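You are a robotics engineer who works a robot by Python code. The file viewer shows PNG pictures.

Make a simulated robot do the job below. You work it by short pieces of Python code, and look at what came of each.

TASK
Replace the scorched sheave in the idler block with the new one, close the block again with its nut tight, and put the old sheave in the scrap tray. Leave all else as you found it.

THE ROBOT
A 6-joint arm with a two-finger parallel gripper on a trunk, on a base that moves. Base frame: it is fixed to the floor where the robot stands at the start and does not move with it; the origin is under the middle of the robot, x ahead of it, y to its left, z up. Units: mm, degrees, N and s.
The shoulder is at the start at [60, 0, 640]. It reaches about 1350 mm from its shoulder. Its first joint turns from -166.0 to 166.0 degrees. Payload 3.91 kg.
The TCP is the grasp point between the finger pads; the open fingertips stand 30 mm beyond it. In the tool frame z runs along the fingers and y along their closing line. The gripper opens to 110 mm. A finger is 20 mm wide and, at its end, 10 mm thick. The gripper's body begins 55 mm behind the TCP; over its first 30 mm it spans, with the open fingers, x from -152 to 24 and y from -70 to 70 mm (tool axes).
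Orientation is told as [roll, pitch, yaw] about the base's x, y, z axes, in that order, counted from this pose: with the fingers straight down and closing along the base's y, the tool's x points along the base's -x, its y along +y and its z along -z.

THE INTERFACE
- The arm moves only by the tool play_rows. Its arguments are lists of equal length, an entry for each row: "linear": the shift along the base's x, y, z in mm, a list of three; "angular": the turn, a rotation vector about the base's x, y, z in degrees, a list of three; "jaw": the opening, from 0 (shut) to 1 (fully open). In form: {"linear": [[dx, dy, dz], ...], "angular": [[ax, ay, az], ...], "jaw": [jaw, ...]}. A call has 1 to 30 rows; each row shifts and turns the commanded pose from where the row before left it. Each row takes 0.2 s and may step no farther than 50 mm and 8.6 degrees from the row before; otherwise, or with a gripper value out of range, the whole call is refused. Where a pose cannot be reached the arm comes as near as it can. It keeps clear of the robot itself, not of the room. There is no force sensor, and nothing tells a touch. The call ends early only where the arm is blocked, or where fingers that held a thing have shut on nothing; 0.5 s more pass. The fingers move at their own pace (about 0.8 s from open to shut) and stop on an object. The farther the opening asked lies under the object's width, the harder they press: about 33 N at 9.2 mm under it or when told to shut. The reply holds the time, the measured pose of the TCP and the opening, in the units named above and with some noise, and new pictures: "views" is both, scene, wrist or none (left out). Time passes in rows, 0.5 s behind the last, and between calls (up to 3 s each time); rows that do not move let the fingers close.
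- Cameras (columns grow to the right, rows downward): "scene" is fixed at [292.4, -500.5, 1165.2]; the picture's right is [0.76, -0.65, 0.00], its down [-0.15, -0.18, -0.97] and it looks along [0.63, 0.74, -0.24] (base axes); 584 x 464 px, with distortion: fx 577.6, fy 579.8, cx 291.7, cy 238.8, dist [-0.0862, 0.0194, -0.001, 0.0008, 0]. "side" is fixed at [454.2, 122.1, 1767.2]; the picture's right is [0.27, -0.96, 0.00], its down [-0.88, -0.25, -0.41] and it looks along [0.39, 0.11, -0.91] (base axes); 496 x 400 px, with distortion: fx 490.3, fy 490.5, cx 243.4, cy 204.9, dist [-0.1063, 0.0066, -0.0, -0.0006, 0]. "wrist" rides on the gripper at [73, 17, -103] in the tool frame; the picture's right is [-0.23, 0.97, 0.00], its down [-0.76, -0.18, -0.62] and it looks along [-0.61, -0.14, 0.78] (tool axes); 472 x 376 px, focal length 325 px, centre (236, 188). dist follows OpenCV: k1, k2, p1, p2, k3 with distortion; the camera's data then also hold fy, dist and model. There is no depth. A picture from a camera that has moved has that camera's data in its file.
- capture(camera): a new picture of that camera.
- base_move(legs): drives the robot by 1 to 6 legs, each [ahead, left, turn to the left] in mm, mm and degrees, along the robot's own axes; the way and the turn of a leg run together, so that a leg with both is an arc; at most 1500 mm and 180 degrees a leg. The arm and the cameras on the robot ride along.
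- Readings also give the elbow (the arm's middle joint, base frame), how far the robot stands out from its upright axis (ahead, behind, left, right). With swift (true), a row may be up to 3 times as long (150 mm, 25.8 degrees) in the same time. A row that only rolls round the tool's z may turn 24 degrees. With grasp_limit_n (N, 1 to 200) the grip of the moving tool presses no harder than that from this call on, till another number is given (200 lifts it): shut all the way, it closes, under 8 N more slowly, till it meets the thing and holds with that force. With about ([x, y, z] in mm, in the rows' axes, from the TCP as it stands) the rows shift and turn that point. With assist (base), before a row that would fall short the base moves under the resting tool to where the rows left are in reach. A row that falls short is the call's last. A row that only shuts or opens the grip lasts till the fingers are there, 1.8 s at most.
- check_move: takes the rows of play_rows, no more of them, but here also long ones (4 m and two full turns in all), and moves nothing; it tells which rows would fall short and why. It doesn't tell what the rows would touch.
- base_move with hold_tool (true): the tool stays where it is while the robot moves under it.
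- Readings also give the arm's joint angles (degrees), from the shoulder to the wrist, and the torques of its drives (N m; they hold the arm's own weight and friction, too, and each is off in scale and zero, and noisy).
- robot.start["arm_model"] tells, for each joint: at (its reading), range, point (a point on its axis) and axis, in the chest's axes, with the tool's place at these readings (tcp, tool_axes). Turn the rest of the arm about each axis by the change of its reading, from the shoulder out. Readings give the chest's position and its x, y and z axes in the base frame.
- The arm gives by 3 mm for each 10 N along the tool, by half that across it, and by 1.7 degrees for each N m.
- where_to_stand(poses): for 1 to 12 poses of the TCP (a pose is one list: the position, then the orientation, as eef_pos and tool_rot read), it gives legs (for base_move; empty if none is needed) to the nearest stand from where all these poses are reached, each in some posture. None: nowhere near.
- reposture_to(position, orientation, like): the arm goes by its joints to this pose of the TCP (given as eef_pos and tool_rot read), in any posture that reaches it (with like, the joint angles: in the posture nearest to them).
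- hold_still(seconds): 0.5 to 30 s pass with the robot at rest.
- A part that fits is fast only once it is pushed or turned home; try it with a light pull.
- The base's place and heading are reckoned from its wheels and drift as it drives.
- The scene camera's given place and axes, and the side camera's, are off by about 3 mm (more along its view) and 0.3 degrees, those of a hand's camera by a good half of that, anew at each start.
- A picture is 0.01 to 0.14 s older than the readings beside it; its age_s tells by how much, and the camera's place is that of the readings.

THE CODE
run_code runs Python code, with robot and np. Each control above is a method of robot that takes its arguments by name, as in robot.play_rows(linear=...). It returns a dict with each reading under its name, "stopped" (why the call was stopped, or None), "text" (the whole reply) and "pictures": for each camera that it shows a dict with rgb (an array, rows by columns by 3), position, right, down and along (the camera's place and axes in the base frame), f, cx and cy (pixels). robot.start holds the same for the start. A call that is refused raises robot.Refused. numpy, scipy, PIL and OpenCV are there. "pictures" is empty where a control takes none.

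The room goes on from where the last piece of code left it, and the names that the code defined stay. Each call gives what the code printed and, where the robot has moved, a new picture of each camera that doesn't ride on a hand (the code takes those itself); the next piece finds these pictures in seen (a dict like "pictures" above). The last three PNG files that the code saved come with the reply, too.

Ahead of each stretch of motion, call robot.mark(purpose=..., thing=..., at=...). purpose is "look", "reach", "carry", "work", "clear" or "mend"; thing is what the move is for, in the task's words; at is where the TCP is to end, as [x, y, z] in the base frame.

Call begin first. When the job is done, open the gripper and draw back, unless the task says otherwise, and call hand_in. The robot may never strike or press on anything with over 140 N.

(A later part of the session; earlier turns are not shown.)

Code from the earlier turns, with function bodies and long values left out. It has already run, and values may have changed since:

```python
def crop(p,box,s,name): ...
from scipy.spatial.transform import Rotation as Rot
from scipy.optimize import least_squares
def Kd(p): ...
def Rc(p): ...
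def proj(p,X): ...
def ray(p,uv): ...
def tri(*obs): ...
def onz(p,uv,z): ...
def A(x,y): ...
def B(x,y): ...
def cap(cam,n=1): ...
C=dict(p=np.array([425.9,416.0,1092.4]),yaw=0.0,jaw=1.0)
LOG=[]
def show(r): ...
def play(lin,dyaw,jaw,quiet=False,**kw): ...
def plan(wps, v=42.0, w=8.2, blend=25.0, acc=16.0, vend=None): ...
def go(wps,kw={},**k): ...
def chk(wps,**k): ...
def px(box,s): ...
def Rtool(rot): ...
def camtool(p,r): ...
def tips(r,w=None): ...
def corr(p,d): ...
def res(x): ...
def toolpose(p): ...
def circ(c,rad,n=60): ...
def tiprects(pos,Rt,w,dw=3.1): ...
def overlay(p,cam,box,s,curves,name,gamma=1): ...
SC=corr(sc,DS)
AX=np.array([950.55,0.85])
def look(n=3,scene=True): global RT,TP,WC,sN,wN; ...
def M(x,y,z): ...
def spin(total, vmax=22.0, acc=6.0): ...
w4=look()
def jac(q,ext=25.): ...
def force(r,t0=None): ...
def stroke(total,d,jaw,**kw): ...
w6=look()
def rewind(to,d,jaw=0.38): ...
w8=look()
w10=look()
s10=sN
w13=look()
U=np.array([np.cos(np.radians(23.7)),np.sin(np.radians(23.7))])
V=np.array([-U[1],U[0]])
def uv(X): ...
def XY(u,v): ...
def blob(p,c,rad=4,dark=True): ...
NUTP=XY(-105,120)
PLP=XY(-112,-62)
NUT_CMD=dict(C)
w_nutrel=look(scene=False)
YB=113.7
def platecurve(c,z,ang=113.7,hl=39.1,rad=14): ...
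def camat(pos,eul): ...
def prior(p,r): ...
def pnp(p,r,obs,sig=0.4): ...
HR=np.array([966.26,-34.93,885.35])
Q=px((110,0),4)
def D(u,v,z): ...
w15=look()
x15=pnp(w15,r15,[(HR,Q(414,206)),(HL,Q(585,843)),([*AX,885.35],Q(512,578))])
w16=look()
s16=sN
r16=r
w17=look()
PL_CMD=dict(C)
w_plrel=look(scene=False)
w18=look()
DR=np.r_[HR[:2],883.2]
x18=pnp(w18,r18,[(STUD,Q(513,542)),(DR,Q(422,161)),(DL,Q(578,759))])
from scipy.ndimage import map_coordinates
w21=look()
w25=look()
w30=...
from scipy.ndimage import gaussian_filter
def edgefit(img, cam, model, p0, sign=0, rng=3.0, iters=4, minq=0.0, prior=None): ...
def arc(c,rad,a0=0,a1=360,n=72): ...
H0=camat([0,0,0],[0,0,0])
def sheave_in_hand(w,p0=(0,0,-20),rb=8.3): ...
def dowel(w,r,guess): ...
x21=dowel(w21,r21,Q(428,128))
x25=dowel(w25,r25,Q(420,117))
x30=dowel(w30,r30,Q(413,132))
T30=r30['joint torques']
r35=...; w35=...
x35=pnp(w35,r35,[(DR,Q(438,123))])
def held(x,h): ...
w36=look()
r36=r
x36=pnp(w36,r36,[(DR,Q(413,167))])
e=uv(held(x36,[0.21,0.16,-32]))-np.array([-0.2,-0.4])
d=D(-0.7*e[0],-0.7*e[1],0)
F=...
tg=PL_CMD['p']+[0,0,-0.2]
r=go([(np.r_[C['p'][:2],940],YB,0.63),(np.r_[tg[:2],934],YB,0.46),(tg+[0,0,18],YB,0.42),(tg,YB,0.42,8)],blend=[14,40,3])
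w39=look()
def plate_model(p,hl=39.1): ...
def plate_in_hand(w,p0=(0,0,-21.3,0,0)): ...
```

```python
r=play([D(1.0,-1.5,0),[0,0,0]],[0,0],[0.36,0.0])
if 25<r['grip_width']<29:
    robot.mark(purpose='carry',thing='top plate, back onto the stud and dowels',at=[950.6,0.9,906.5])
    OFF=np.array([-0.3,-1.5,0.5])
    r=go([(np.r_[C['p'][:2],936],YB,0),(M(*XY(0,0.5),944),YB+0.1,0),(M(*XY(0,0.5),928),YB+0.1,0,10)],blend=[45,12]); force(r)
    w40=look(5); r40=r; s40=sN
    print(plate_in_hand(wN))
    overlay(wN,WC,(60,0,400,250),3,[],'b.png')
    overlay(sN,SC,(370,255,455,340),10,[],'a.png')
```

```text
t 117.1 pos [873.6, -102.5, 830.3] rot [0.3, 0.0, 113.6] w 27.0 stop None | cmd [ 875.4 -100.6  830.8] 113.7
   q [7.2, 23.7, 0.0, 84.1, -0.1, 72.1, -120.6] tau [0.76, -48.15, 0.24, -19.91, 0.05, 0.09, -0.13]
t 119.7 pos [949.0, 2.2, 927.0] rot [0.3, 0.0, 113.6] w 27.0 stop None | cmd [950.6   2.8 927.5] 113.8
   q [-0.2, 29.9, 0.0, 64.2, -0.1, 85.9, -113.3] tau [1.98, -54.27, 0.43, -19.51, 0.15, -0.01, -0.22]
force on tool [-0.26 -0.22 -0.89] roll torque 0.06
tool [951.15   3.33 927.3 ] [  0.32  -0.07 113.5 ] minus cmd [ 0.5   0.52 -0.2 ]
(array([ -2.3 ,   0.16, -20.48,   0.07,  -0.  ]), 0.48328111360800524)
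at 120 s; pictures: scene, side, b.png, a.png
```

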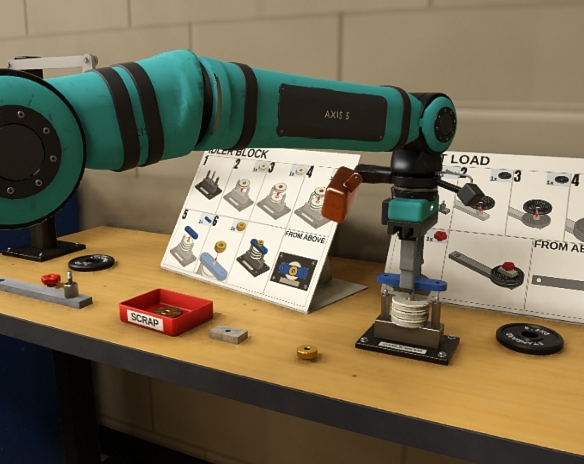

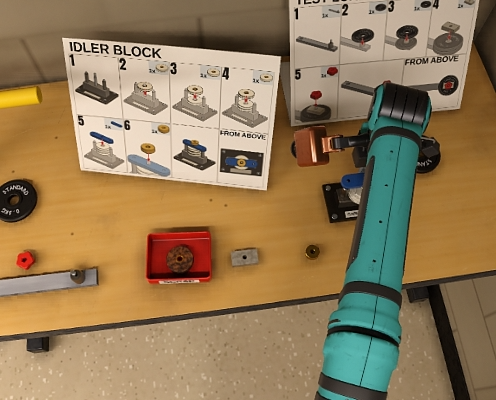

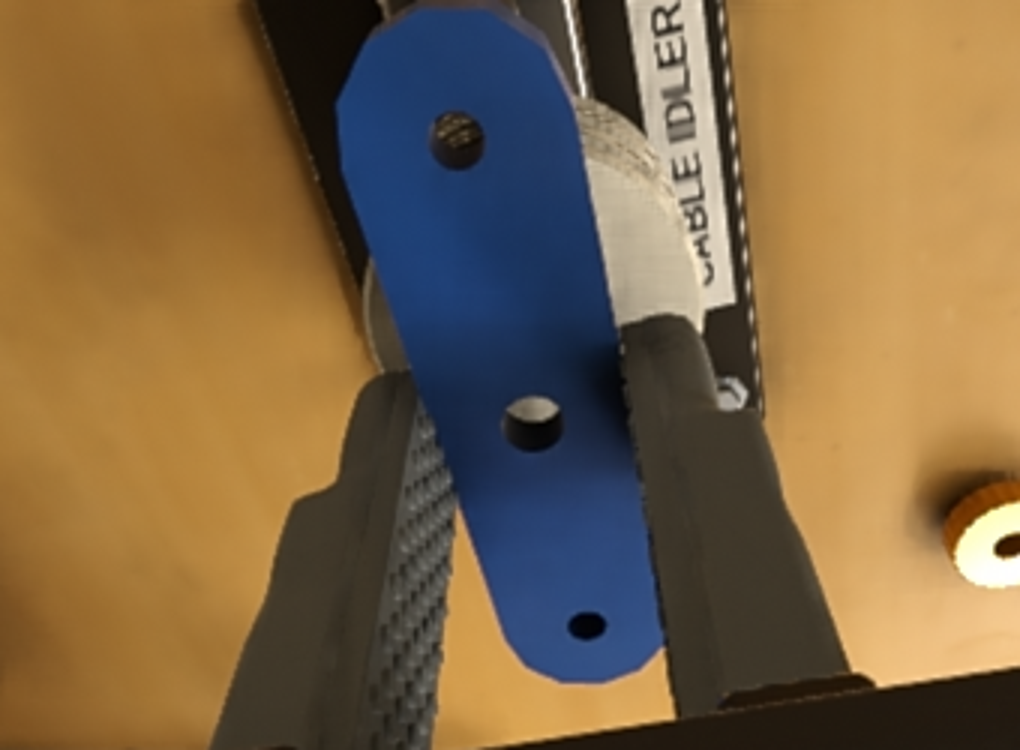

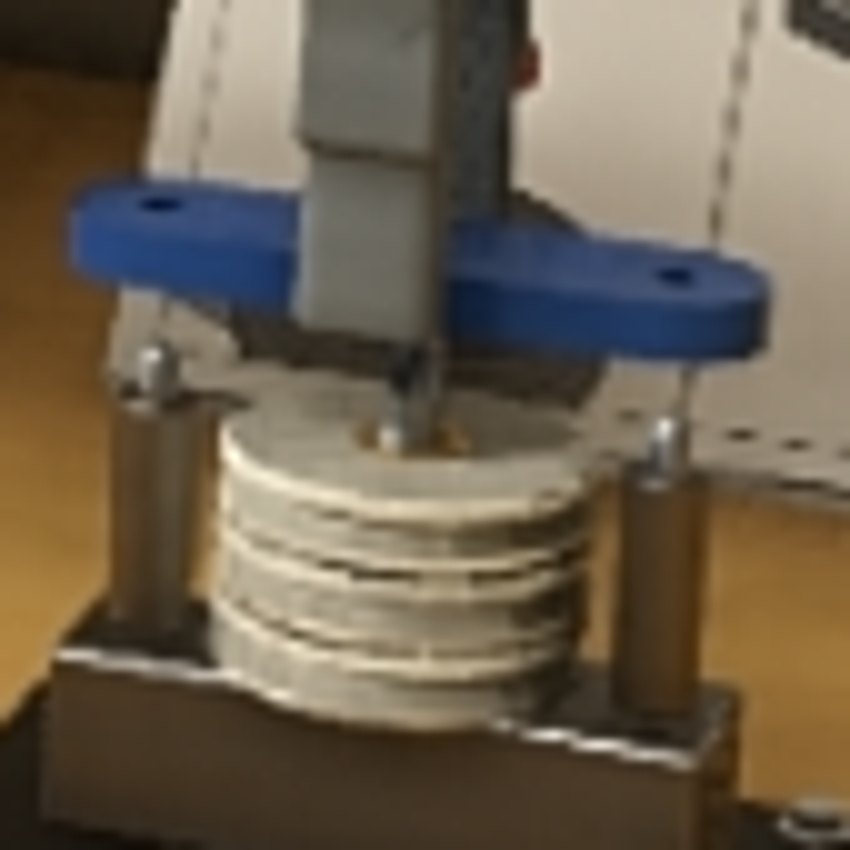

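```python
def labelfit(w,r,refs,vr=(-22,26),ur=(-41,-33),verbose=True):
    x0=prior(w,r); out=[]
    uu,vv=np.meshgrid(np.arange(ur[0]-6,ur[1],.5),np.arange(vr[0],vr[1],.5)); X=np.c_[AX+np.outer(uu.ravel(),U)+np.outer(vv.ravel(),V),np.full(uu.size,808.)]
    g=gaussian_filter(np.asarray(w['rgb']).mean(2),.7)
    def vis(cam):
        ok=np.ones(len(X),bool); o=cam['position']
        for z in (839,857,875):
            Y=X+(o-X)*((z-808)/(o[2]-808)); ok&=np.linalg.norm(Y[:,:2]-AX,axis=1)>30.5
        a=proj(cam,X); return ok&(a[:,1]>4)&(a[:,1]<92)
    for wr_,xr in refs:
        cr=camat(xr[:3],xr[3:]); ok=vis(cr)&vis(camat(x0[:3],x0[3:])); Xs=X[ok]
        t=map_coordinates(gaussian_filter(np.asarray(wr_['rgb']).mean(2),.7),proj(cr,Xs)[:,::-1].T,order=1); t=(t-t.mean())/t.std()
        def f(x):
            s=map_coordinates(g,proj(camat(np.r_[x[:2],x0[2]],np.r_[x0[3:5],x[2]]),Xs)[:,::-1].T,order=1); return np.r_[(s-s.mean())/s.std()-t,(x[2]-x0[5])*10]
        best=min(([x0[0]+a,x0[1]+b,x0[5]] for a in np.arange(-3,3.1,.5) for b in np.arange(-3,3.1,.5)),key=lambda x:(f(x)**2).sum())
        s=least_squares(lambda d:f(np.array(best)+d),[0,0,0.],x_scale=1,diff_step=None); xb=np.array(best)+s.x
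        x=np.r_[xb[:2],x0[2:5],xb[2]]; out.append(x)
        if verbose: print(x,uv(x),'rms',np.sqrt(np.mean(s.fun**2)).round(2),len(Xs))
    return np.mean(out,0)
REFS=[(w18,x18),(w21,x21),(w25,x25),(w30,x30),(w35,x35),(w15,x15)]
x40=labelfit(w40,r40,REFS,vr=(-32,26),ur=(-41,-24))
print('plate centre now',uv(held(x40,[-2.3,0.16,-30.5])),'when seated',uv(held(x15,[-0.75,0.15,-30.5])),'yaw',x40[5],x15[5])
x16=labelfit(w16,r16,REFS,vr=(-32,26),ur=(-41,-24),verbose=False); print('x16',x16,uv(held(x16,[-0.75,0.15,-30.5])))
for s_,x_,h,nm in ((s40,x40,-2.3,'a.png'),(s16,x16,-.75,'b.png')):
    c=held(x_,[h,0.16,-20.9]); overlay(s_,SC,(370,265,455,310),12,platecurve(c[:2],c[2],x_[5]+.1),nm)
```

```text
[950.79   3.58 927.15   0.31  -0.04 113.55] [1.32 2.41] rms 0.2 3687
[949.86   4.05 927.15   0.31  -0.04 113.52] [0.65 3.21] rms 0.18 3744
[949.93   4.05 927.15   0.31  -0.04 113.49] [0.71 3.18] rms 0.25 3679
[950.07   3.83 927.15   0.31  -0.04 113.52] [0.76 2.92] rms 0.22 3744
[949.89   3.85 927.15   0.31  -0.04 113.53] [0.6  3.01] rms 0.3 3695
[950.58   4.21 927.15   0.31  -0.04 113.47] [1.38 3.06] rms 0.31 3434
plate centre now [0.57 0.69] when seated [-0.12 -0.17] yaw 113.51283741857289 113.59517366114629
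x16 [948.     0.39 931.19   0.19   0.02 113.54] [-2.77 -0.16]
at 120 s; pictures: a.png, b.png
```

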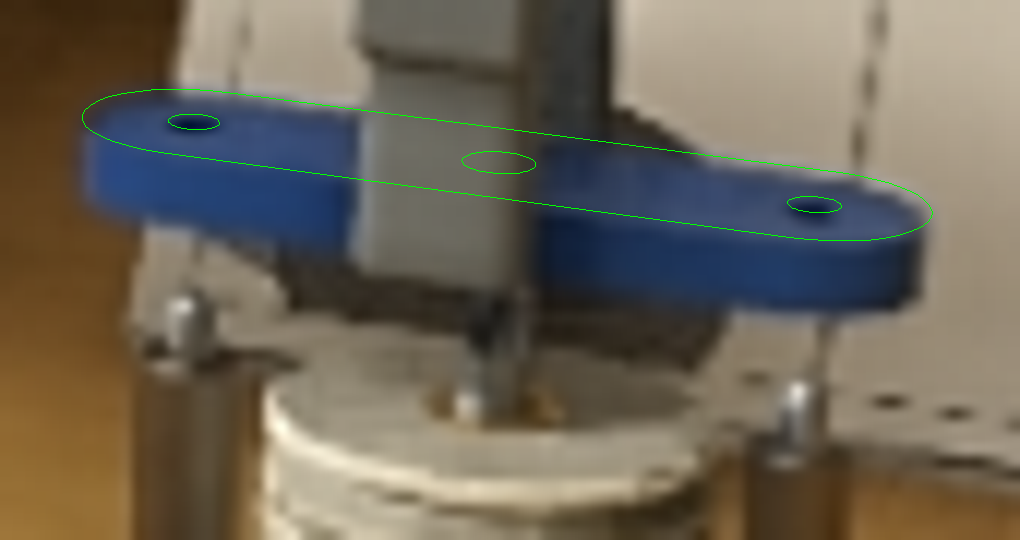

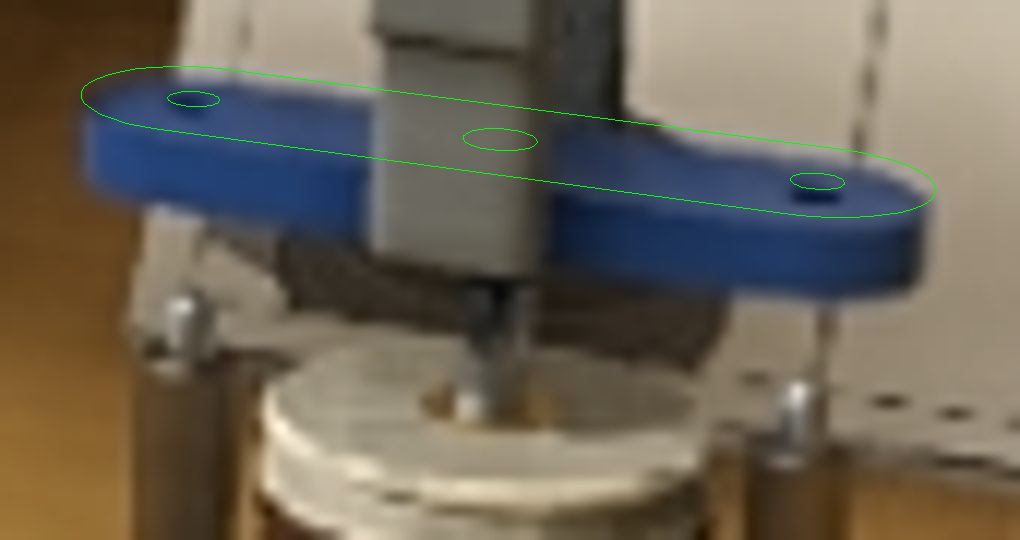

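```python
T40=(np.array(r40['joint torques'])+np.array(r16['joint torques'])+np.array(r36['joint torques']))/3
r=play([D(-0.5,-0.7,-0.5),[0,0,-1],[0,0,-1.5],[0,0,-1.5],[0,0,-1.5],[0,0,-1]],[0.1,0,0,0,0,0],[0]*6); F=force(r,T40)
w41=look(4); r41=r
x41=labelfit(w41,r41,REFS,vr=(-32,26),ur=(-41,-24),verbose=False); ph=plate_in_hand(wN,(-2.3,0,-20.5,0,0)); print(x41,uv(held(x41,[-2.3,0.16,-30.5])),ph)
overlay(wN,WC,(110,0,380,250),4,[],'b.png')
overlay(sN,SC,(370,255,455,340),10,[],'a.png')
```

```text
t 121.1 pos [948.9, -0.1, 921.4] rot [0.3, 0.0, 113.6] w 27.0 stop None | cmd [950.5   2.  920.5] 113.9
   q [-0.1, 29.9, 0.0, 64.9, -0.1, 85.2, -113.4] tau [0.95, -54.16, -0.44, -19.83, 0.07, 0.03, -0.09]
force on tool [-0.06  0.   -0.14] roll torque -0.06
tool [950.98   2.38 920.25] [  0.24   0.06 113.41] minus cmd [ 0.51  0.42 -0.25]
[949.98   2.32 920.82   0.27   0.03 113.48] [-0.25 -0.74] (array([ -2.21,   0.17, -20.51,   0.04,   0.  ]), 0.42449967437456615)
at 121 s; pictures: scene, side, b.png, a.png
```

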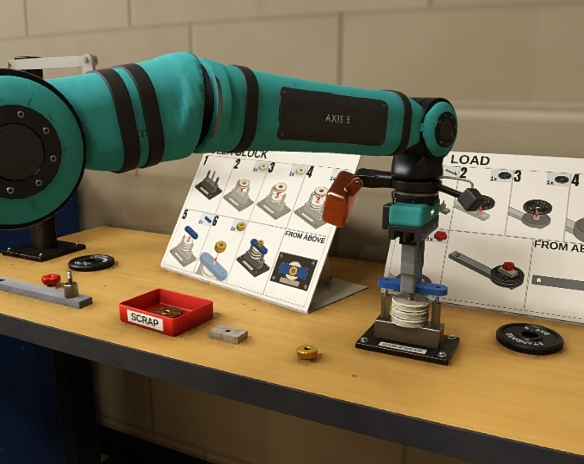

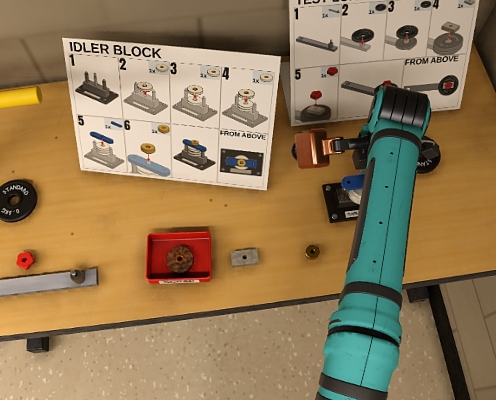

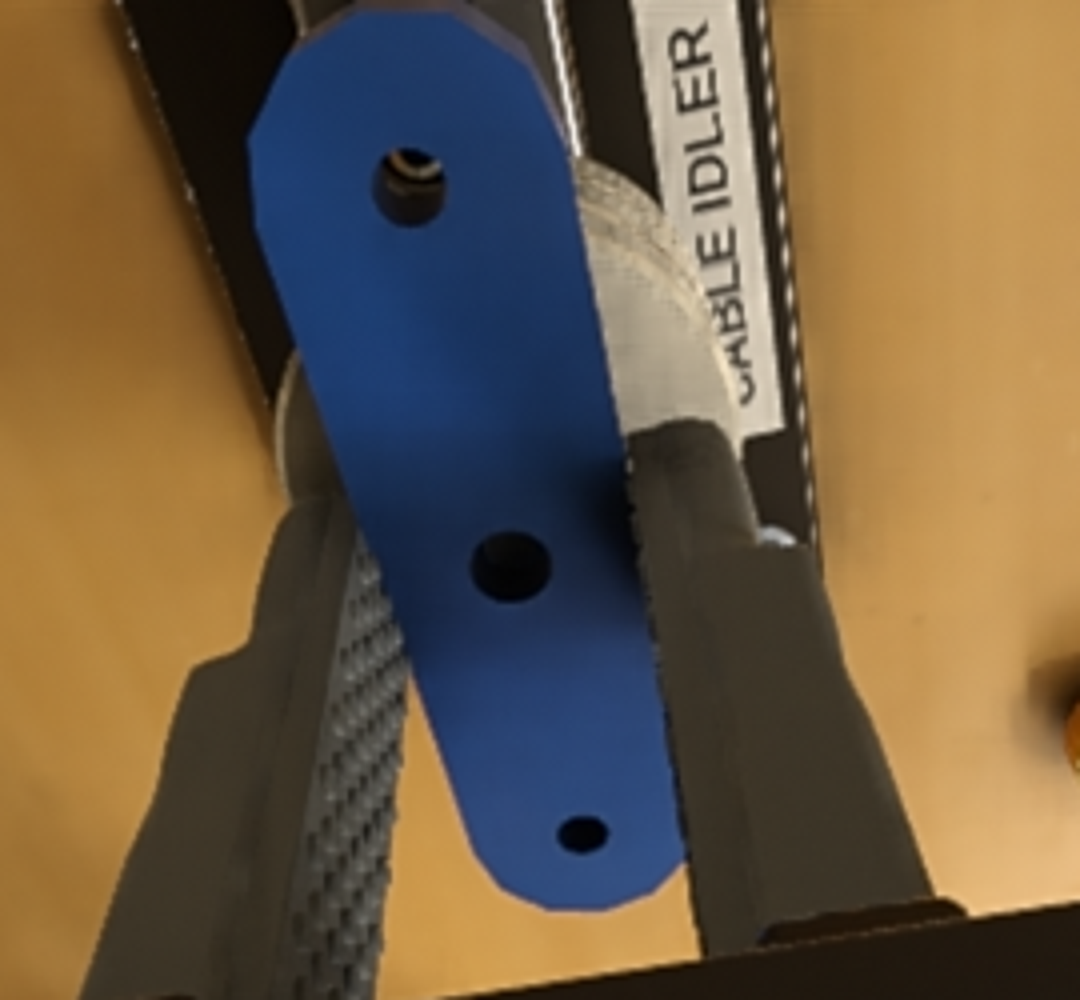

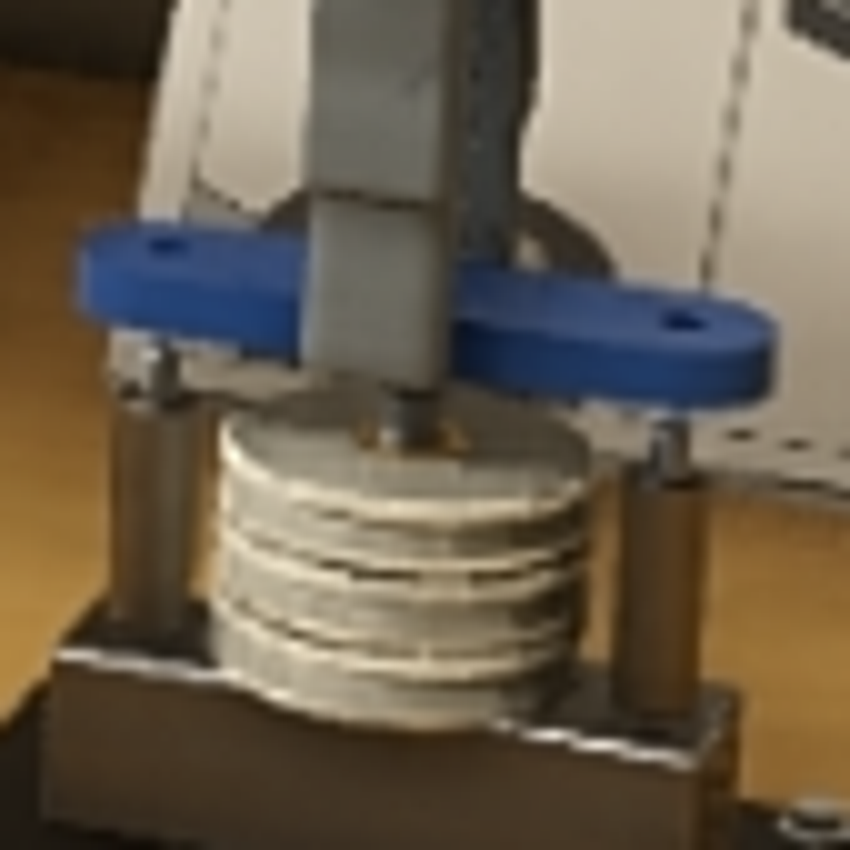

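```python
r=play([D(0,0.3,-1.5),[0,0,-2],[0,0,-2],[0,0,-2],[0,0,-2],[0,0,-1.5]],[0.1,0,0,0,0,0],[0]*6); F=force(r,T40)
if F[2]<5:
    r=play([[0,0,-1.5],[0,0,-2],[0,0,-1.5],[0,0,-1.5]],[0]*4,[0]*4); F=force(r,T40)
w42=look(4); r42=r
overlay(wN,WC,(110,0,380,250),4,[],'b.png')
overlay(sN,SC,(370,255,455,340),10,platecurve(AX,885.35),'a.png')
```

```text
t 122.6 pos [948.9, -0.2, 909.2] rot [0.3, -0.1, 113.6] w 27.0 stop None | cmd [950.4   2.2 909.5] 114.0
   q [0.0, 29.9, 0.0, 66.0, 0.0, 84.1, -113.5] tau [2.53, -52.65, 0.11, -19.06, -0.35, -0.21, -0.11]
force on tool [-1.04  1.82  1.51] roll torque -0.04
t 123.5 pos [949.0, 0.6, 906.9] rot [0.1, 0.0, 113.6] w 27.0 stop None | cmd [950.4   2.2 903. ] 114.0
   q [-0.1, 29.9, 0.0, 66.4, 0.0, 83.6, -113.5] tau [2.28, -49.4, 0.29, -15.26, -0.05, 0.54, -0.11]
force on tool [2.32 0.89 6.56] roll torque -0.04
tool [951.88   1.92 907.95] [  0.1    0.02 113.56] minus cmd [ 1.53 -0.32  4.95]
at 124 s; pictures: scene, side, b.png, a.png
```

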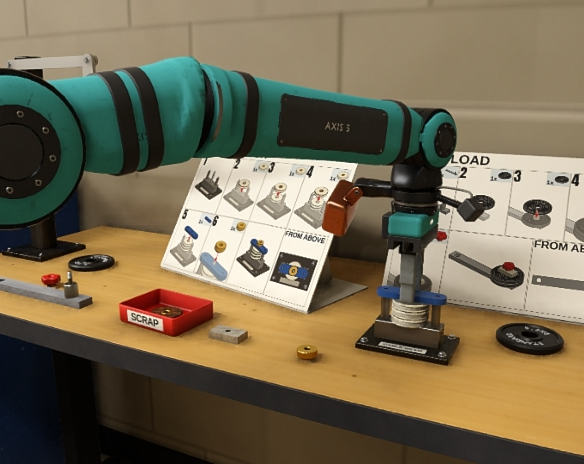

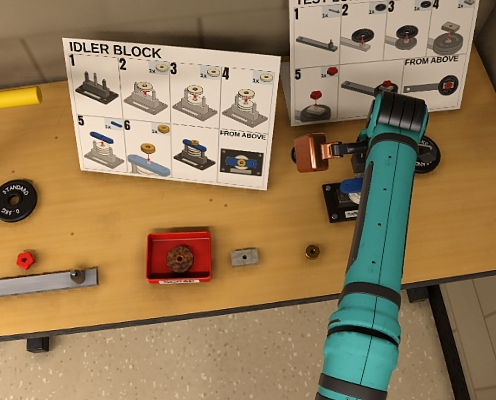

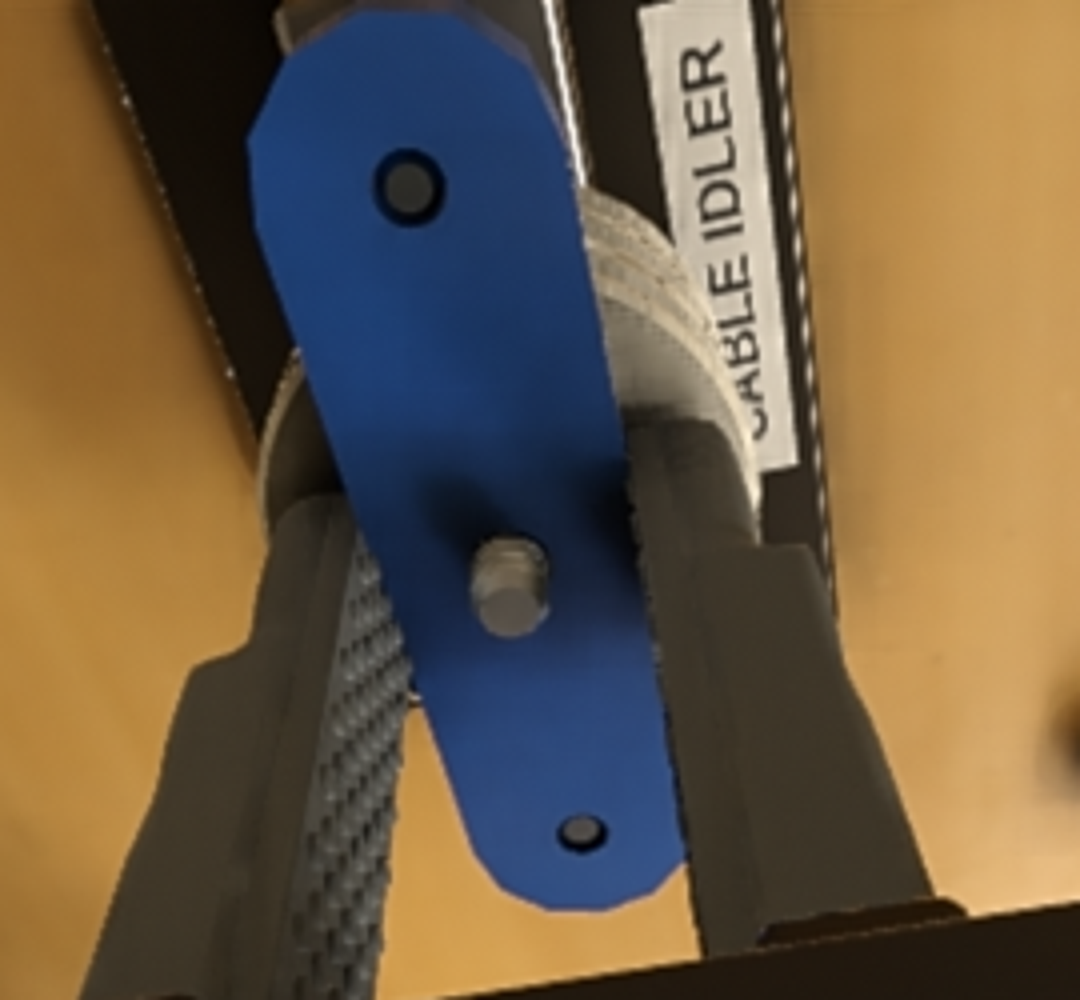

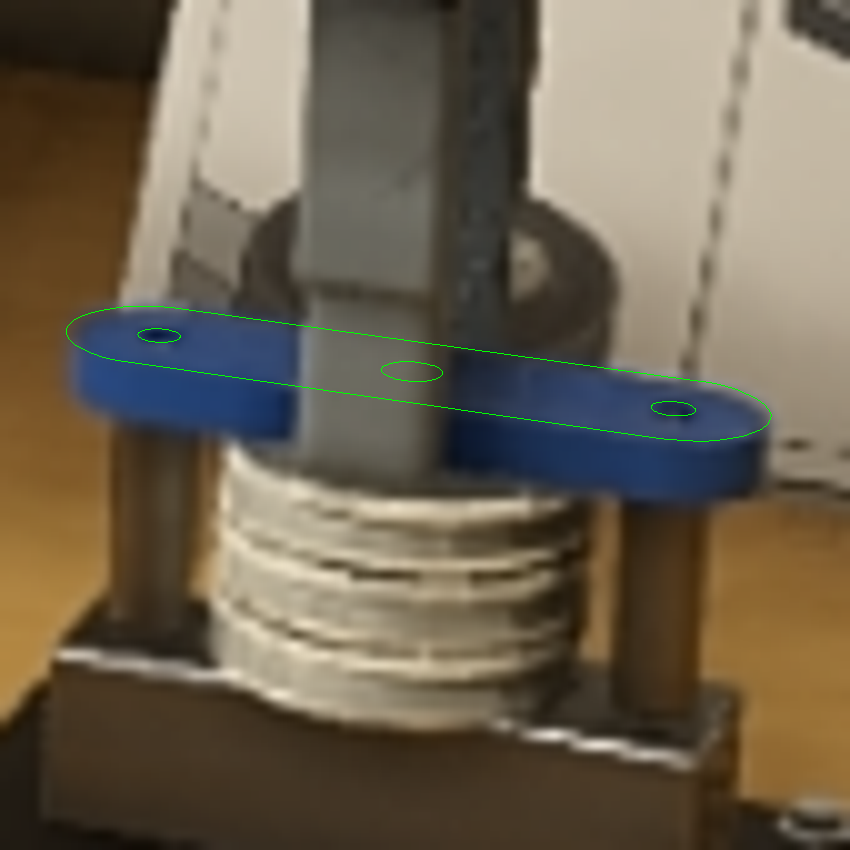

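```python
robot.mark(purpose='clear',thing='top plate',at=[950.6,0.9,935])
r=play([[0,0,3.5],[0,0,0]],[0,0],[0.2,0.42])
robot.mark(purpose='reach',thing='nut',at=[*NUTP.round(1),833.5])
tg=NUT_CMD['p'].copy()
r=go([(np.r_[C['p'][:2],940],YB+.3,0.42),(np.r_[tg[:2],930],140,0.42),(tg+[0,0,17],140,0.42)],blend=[12,40])
w43=look(); r43=r; s43=sN
def nut_in_hand(w,z):
    im=np.asarray(w['rgb']); return edgefit(im.mean(2),H0,lambda p:arc([p[0],p[1],z],p[2]),[0,0,4.4],sign=1,rng=4,iters=6)
print('held',nut_in_hand(w13,-20),'rel',nut_in_hand(w_nutrel,-20))
x0=prior(w43,r43); print(x0,nut_in_hand(w43,813.6-x0[2]))
overlay(wN,H0,(140,20,340,200),5,[circ([0,0,813.6-x0[2]],15),circ([0,0,813.6-x0[2]],4.6)],'b.png')
overlay(sN,SC,(370,255,455,340),10,platecurve(AX,885.35),'a.png')
```

```text
t 124.3 pos [949.1, 0.0, 906.5] rot [0.2, -0.1, 114.0] w 46.3 stop None | cmd [950.4   2.2 906.5] 114.0
   q [0.0, 29.9, 0.0, 66.4, 0.0, 83.6, -114.0] tau [0.71, -53.09, -0.18, -20.14, 0.16, 0.15, -0.14]
t 126.7 pos [807.5, 69.5, 851.1] rot [0.1, -0.2, 139.6] w 46.3 stop None | cmd [807.6  70.  850.6] 140.0
   q [-5.3, 16.6, 0.0, 92.4, 0.0, 70.9, -134.3] tau [1.41, -41.11, 0.27, -18.9, 0.28, 0.06, -0.09]
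tool [808.02  70.05 851.24] [  0.15  -0.07 139.56] minus cmd [0.45 0.03 0.64]
held (array([ 0.76, -0.04,  5.05]), 0.23731257886811555) rel (array([ 0.82, -0.16,  4.44]), 0.5672999403227291)
[807.76  69.78 851.17   0.13  -0.13 139.58] (array([1.56, 1.74, 5.02]), 0.27280804933109015)
at 127 s; pictures: scene, side, b.png, a.png
```

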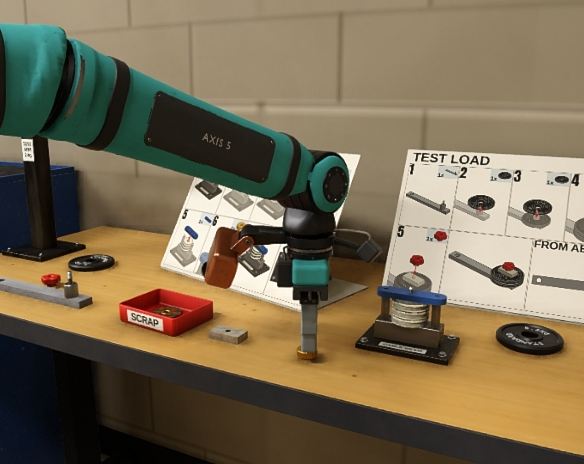

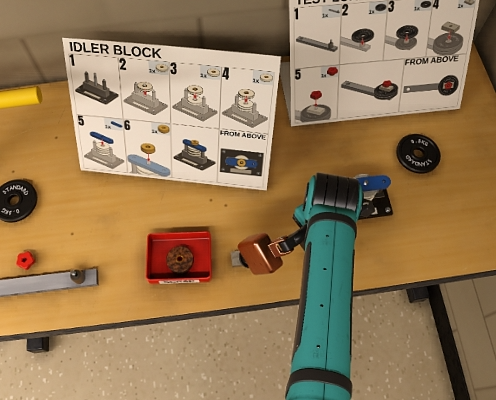

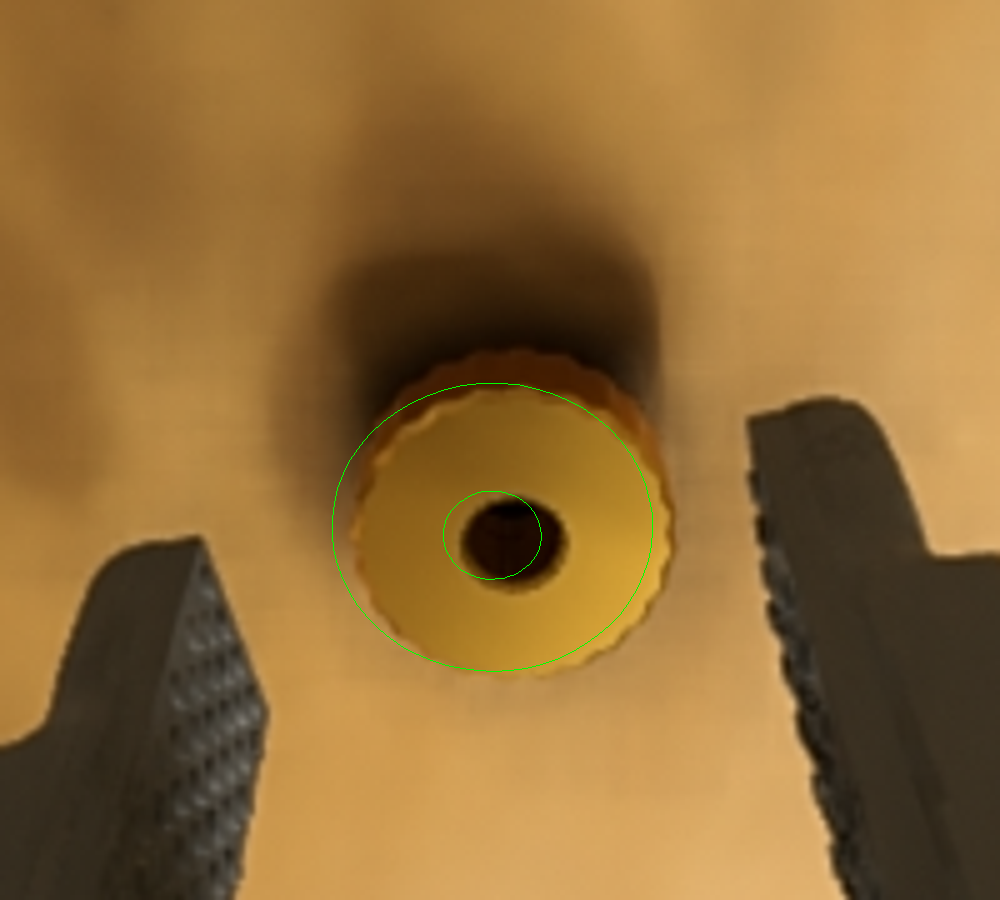

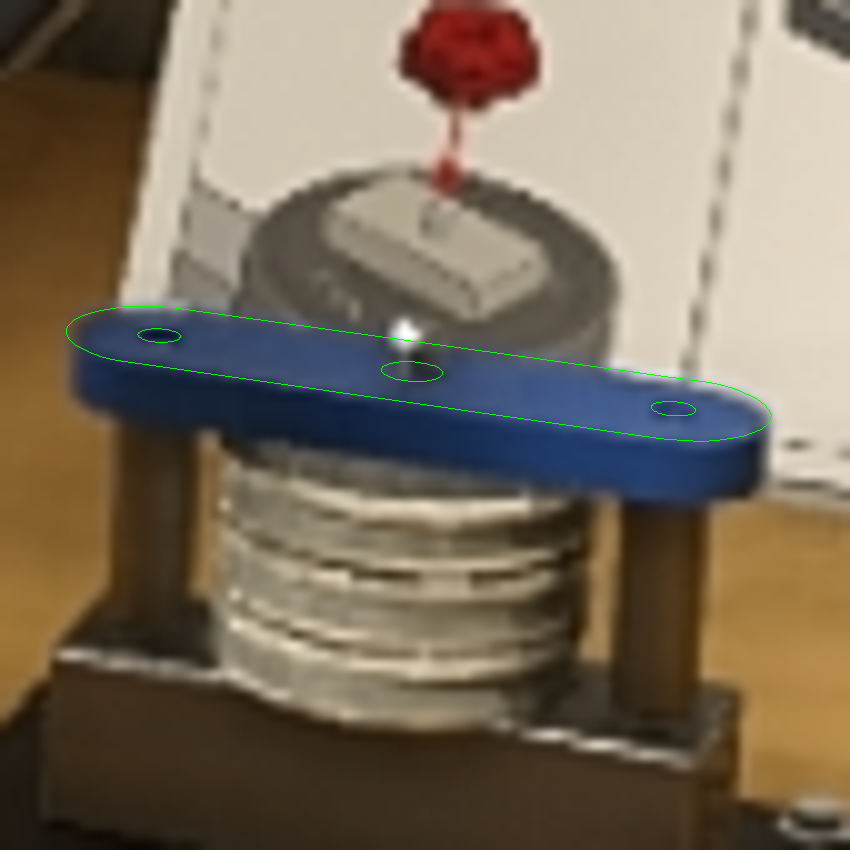

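```python
r=go([(C['p']+[-1.8,-0.3,-8],None,None,8),(C['p']+[-1.8,-0.3,-18],None,0.38,6)],blend=[2],acc=5)
look(scene=False); nh=nut_in_hand(wN,-19.6); print(nh)
d=Rot.from_euler('z',140,degrees=True).apply([nh[0][0],nh[0][1],0])*0.8
if np.linalg.norm(d)<3:
    r=play([d,[0,0,0]],[0,0],[0.35,0.0])
    w44=look(scene=False); print(nut_in_hand(wN,-19.6))
    overlay(wN,H0,(140,20,340,200),4,[circ([0,0,-19.6],15),circ([0,0,-19.6],5)],'c.png')
    if 27.5<r['grip_width']<30.5:
        robot.mark(purpose='carry',thing='nut, onto the stud',at=[950.6,0.9,924])
        r=go([(np.r_[C['p'][:2],938],145,0),(M(*AX,948),167,0),(M(*AX,931),167,0,10)],blend=[45,12]); force(r)
        w45=look(4); r45=r; s45=sN; print(nut_in_hand(wN,-19.6))
        overlay(wN,WC,(110,10,380,250),4,[],'b.png')
        overlay(sN,SC,(370,255,455,340),10,[],'a.png')
```

```text
t 128.1 pos [803.8, 68.2, 833.2] rot [0.2, -0.2, 139.6] w 43.2 stop None | cmd [805.8  69.7 832.6] 140.0
   q [-5.3, 16.8, 0.0, 94.1, 0.0, 69.1, -134.3] tau [0.53, -41.34, 0.69, -18.6, 0.19, -0.02, -0.12]
tool [804.66  69.88 833.78] [  0.14  -0.17 139.58] minus cmd [-1.11  0.15  1.18]
(array([-1.93,  0.3 ,  4.51]), 0.6153598566140265)
t 128.9 pos [804.3, 66.6, 832.9] rot [0.2, -0.3, 139.6] w 28.7 stop None | cmd [806.8  68.5 832.6] 140.0
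   q [-5.2, 17.0, 0.0, 93.9, 0.0, 69.2, -134.4] tau [1.38, -40.55, 0.57, -18.25, 0.21, 0.03, -0.11]
tool [806.65  67.75 832.85] [  0.27  -0.18 139.54] minus cmd [-0.15 -0.8   0.25]
(array([-1.12,  0.26,  4.54]), 0.5944580901494659)
t 131.4 pos [951.3, 0.5, 929.7] rot [0.2, -0.2, 166.7] w 28.7 stop None | cmd [950.8   2.3 930.5] 167.0
   q [-0.1, 30.1, 0.0, 63.6, -0.1, 86.3, -166.6] tau [1.78, -54.65, 0.05, -19.48, 0.15, 0.13, -0.18]
force on tool [ 0.35 -0.3  -1.11] roll torque 0.02
tool [950.81   1.34 930.17] [  0.12  -0.24 166.62] minus cmd [-0.04 -1.01 -0.33]
(array([-0.49, -0.01,  5.02]), 0.1626575883965529)
at 131 s; pictures: scene, side, c.png, b.png, a.png
```

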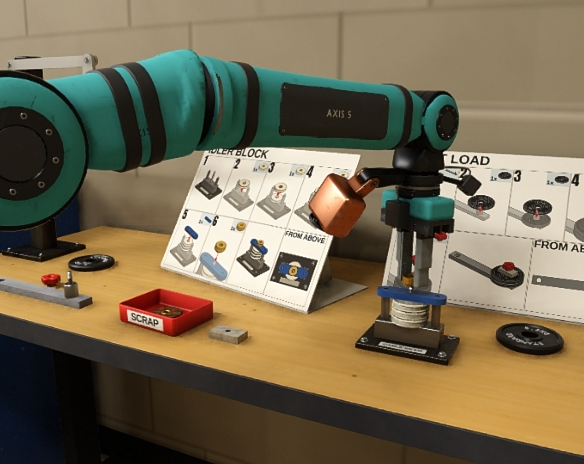

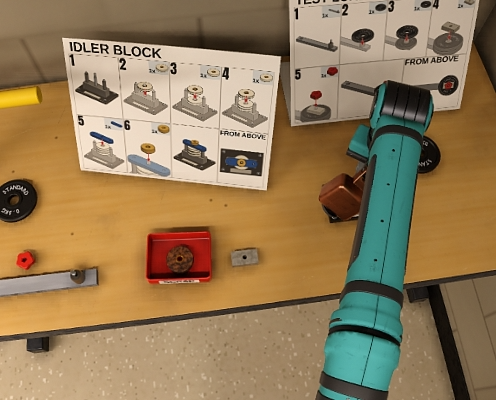

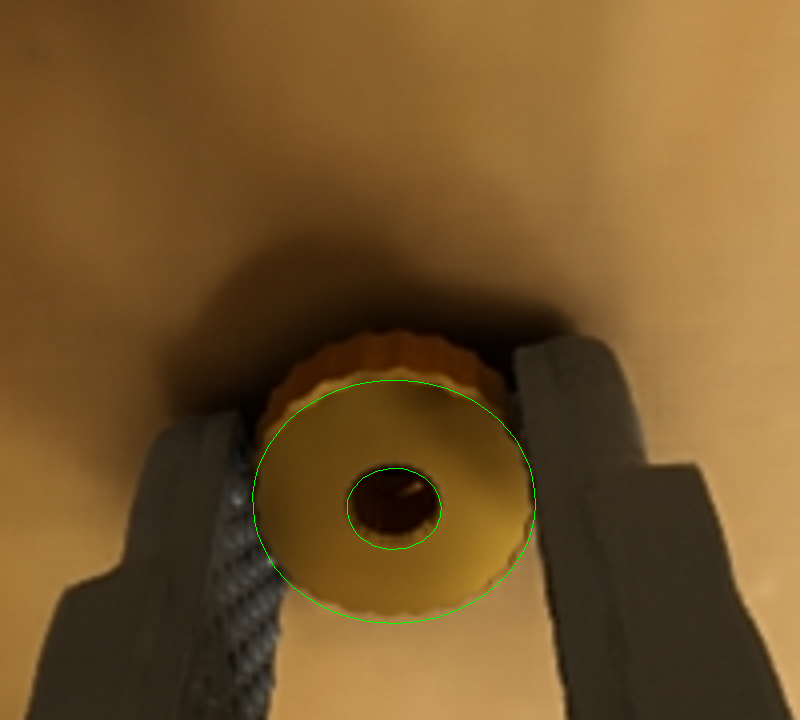

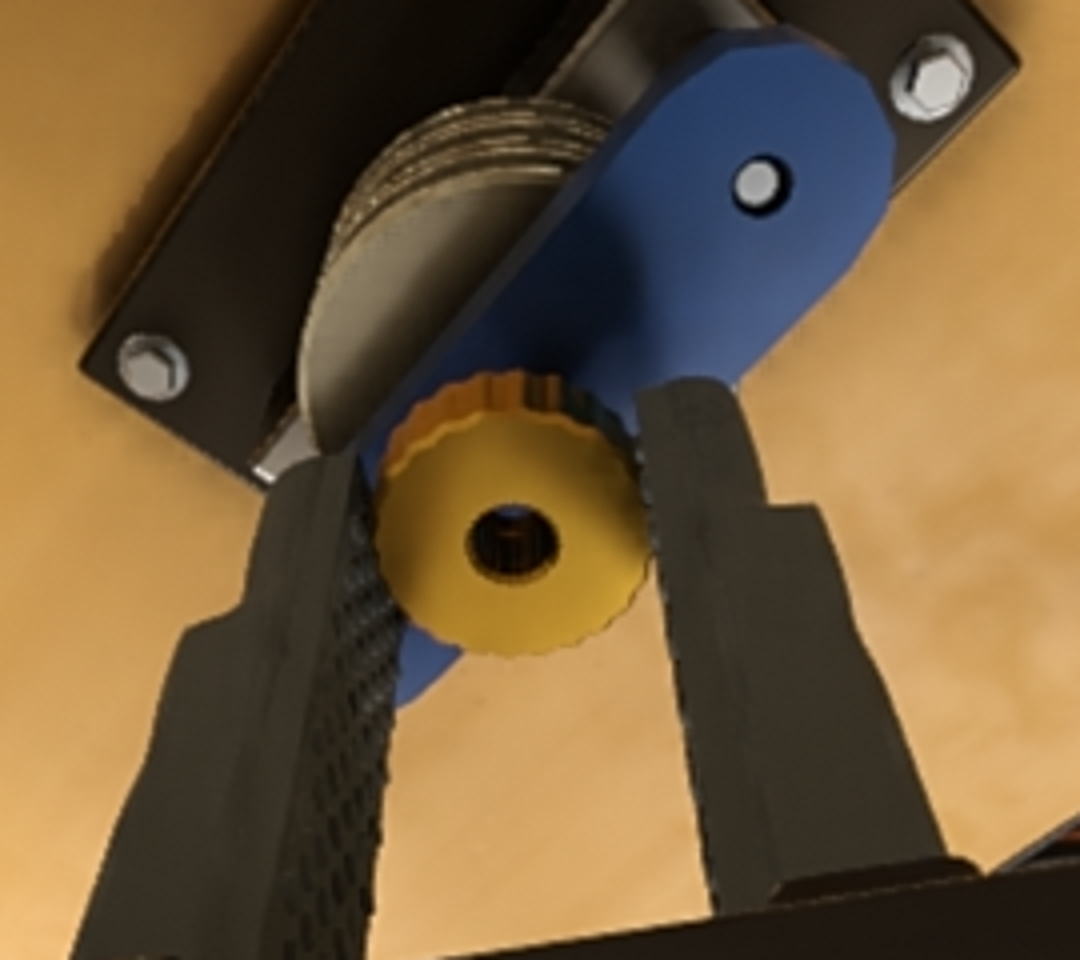

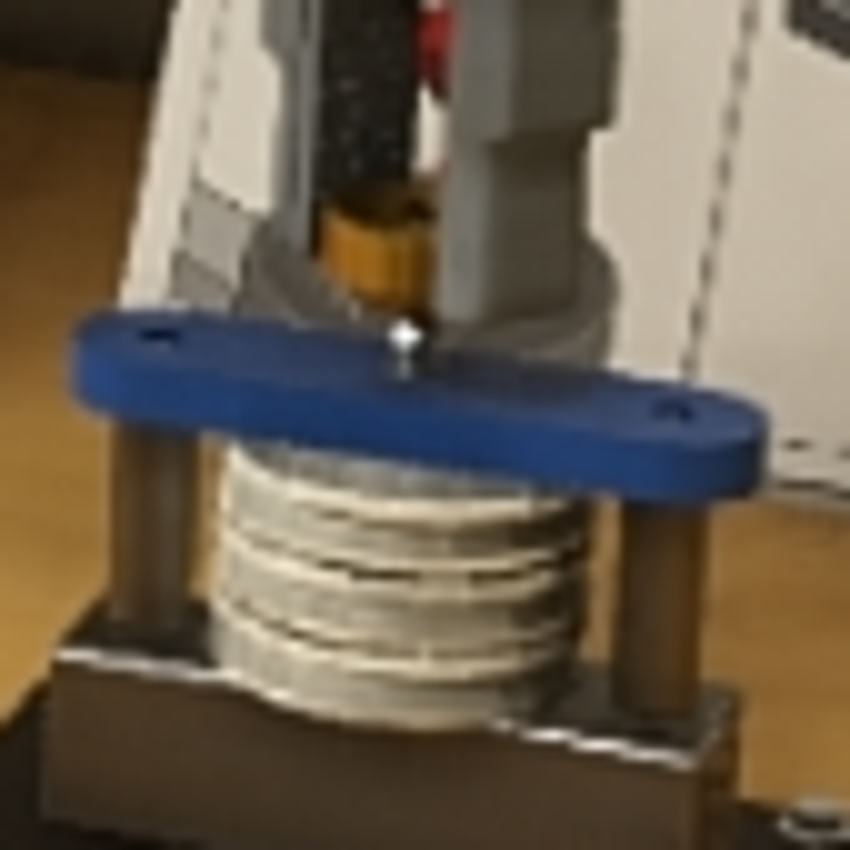

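```python
Q2=px((110,10),4)
def rat(t): return min(LOG,key=lambda a:abs(a[1]['t']-t))[1]
for w,t,hp,zt in [(w10,44.0,(760,197),903.8),(w8,34.3,(765,221),902.6),(w6,24.5,(766,219),901.5),(w4,14.6,(759,208),900.3)]:
    x=pnp(w,rat(t),[(HR,Q2(*hp))]); nh=nut_in_hand(w,zt-x[2])[0]; print('   nut',nh,held(x,[nh[0],nh[1],-30]))
x45=pnp(w45,r45,[(HR,Q2(762,186))]); nn=held(x45,[-0.49,0,-33]); print('now',nn)
```

```text
pnp [950.23   1.18 924.38  -0.25  -0.08 166.63] uv [-0.16  0.43] res [-0.1   0.06 -0.16  0.88  0.02 -0.04 -0.02  0.01]
   nut [ 0.31 -0.08  5.03] [949.94   1.46 894.38]
pnp [951.84   0.94 922.21   0.02   0.14 166.81] uv [ 1.22 -0.43] res [-0.04  0.04 -0.2   0.39  0.04 -0.01 -0.01 -0.  ]
   nut [ 2.2  -0.18  5.06] [949.8   1.6 892.2]
pnp [951.4    1.09 920.74   0.03  -0.04 166.57] uv [ 0.88 -0.12] res [-0.04  0.19 -1.19  0.9   0.25 -0.01 -0.05 -0.04]
   nut [ 1.52 -0.11  5.06] [949.93   1.54 890.74]
pnp [950.82   1.13 920.69  -0.25   0.11 165.02] uv [0.36 0.14] res [ 0.04  0.07 -0.57 -0.01  0.12  0.01 -0.02 -0.03]
   nut [ 0.89 -0.07  5.03] [950.07   1.53 890.68]
pnp [951.42   2.16 929.88   0.16  -0.22 166.66] uv [1.33 0.85] res [-0.15  0.01  0.3   1.04 -0.08 -0.06 -0.    0.04]
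now [951.75   1.99 896.88]
at 131 s; pictures: none, as the robot has not moved
```

```python
SAX=np.array([949.93,1.53])
def holepose(w,r,H=HR):
    x0=prior(w,r); im=np.asarray(w['rgb']); c=camat(x0[:3],x0[3:]); g=im[...,2]-im[...,0]
    a=proj(c,H)[0]; b=blob(dict(rgb=np.repeat(g[...,None],3,2)),a,14); P0=onz(c,b,H[2])
    p,e=edgefit(g,c,lambda p:arc([p[0],p[1],H[2]],p[2]),[P0[0],P0[1],3.2],sign=1,rng=2.5)
    return pnp(w,r,[(H,proj(c,[p[0],p[1],H[2]])[0])])
holepose(w45,r45)
r=play([[-0.9,-0.2,-0.7],[-0.6,-0.1,-0.8]],[0,0],[0,0]); force(r,T40)
w46=look(4); r46=r; x46=holepose(w46,r46); print(held(x46,[-0.49,0,-33])[:2]-SAX)
overlay(sN,SC,(370,255,455,340),10,[],'a.png')
```

```text
pnp [951.43   2.15 929.88   0.16  -0.22 166.66] uv [1.33 0.84] res [-0.15  0.01  0.31  1.03 -0.09 -0.06 -0.    0.04]
t 132.1 pos [949.9, -0.3, 928.6] rot [0.2, -0.1, 166.7] w 28.7 stop None | cmd [949.4   2.  929. ] 167.0
   q [0.0, 29.8, 0.0, 64.1, -0.1, 86.0, -166.6] tau [1.53, -53.42, -0.02, -19.67, 0.07, 0.21, -0.23]
force on tool [0.57 0.25 0.37] roll torque 0.08
tool [950.34   0.24 929.52] [  0.07  -0.27 166.7 ] minus cmd [ 0.99 -1.81  0.52]
pnp [949.56   1.73 929.11   0.13  -0.19 166.7 ] uv [-0.55  1.21] res [-0.16  0.13 -0.47  1.47  0.07 -0.06 -0.04  0.01]
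[-0.01  0.04]
at 132 s; pictures: scene, side, a.png
```

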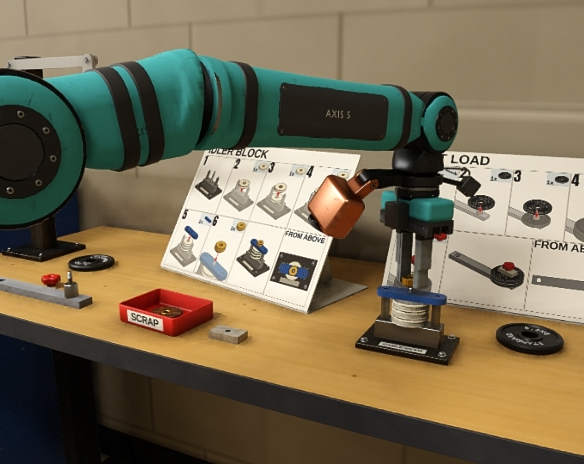

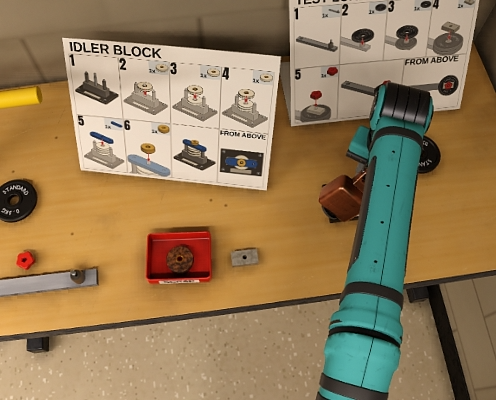

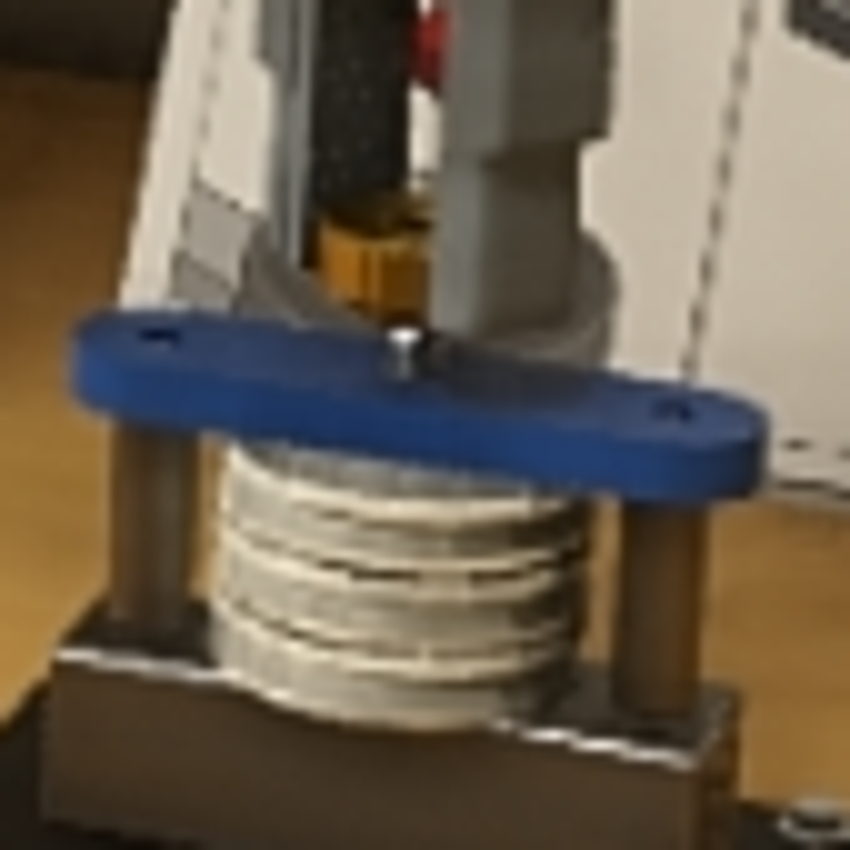

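```python
r=play([[0,0,-1.5],[0,0,-2],[0,0,-2],[0,0,-1.5],[0,0,-1]],[0]*5,[0]*5); F=force(r,T40)
w47=look(4); r47=r; s47=sN; x47=holepose(w47,r47); print(held(x47,[-0.49,0,-33])[:2]-SAX, nut_in_hand(wN,-19.6))
cv=[circ([*AX,899.2],15),circ([*AX,904.2],15)]
overlay(sN,SC,(370,255,455,340),10,cv,'a.png'); overlay(s10,SC,(370,255,455,340),10,cv,'b.png')
```

```text
t 133.2 pos [949.5, 0.8, 924.7] rot [0.3, 0.0, 166.6] w 28.7 stop None | cmd [949.4   2.  921. ] 167.0
   q [-0.1, 29.8, 0.0, 64.7, -0.1, 85.4, -166.6] tau [-0.22, -51.46, 0.11, -15.58, 0.33, 1.45, -0.14]
force on tool [ 6.14 -1.19  4.92] roll torque -0.01
tool [948.99   1.29 924.28] [  0.14  -0.01 166.64] minus cmd [-0.36 -0.76  3.28]
pnp [949.74   1.96 924.42   0.21  -0.01 166.63] uv [-0.29  1.34] res [-0.12 -0.02  0.42  0.76 -0.1  -0.04  0.01  0.04]
[0.26 0.2 ] (array([-0.81,  0.04,  5.01]), 0.14449419336974262)
at 133 s; pictures: scene, side, a.png, b.png
```

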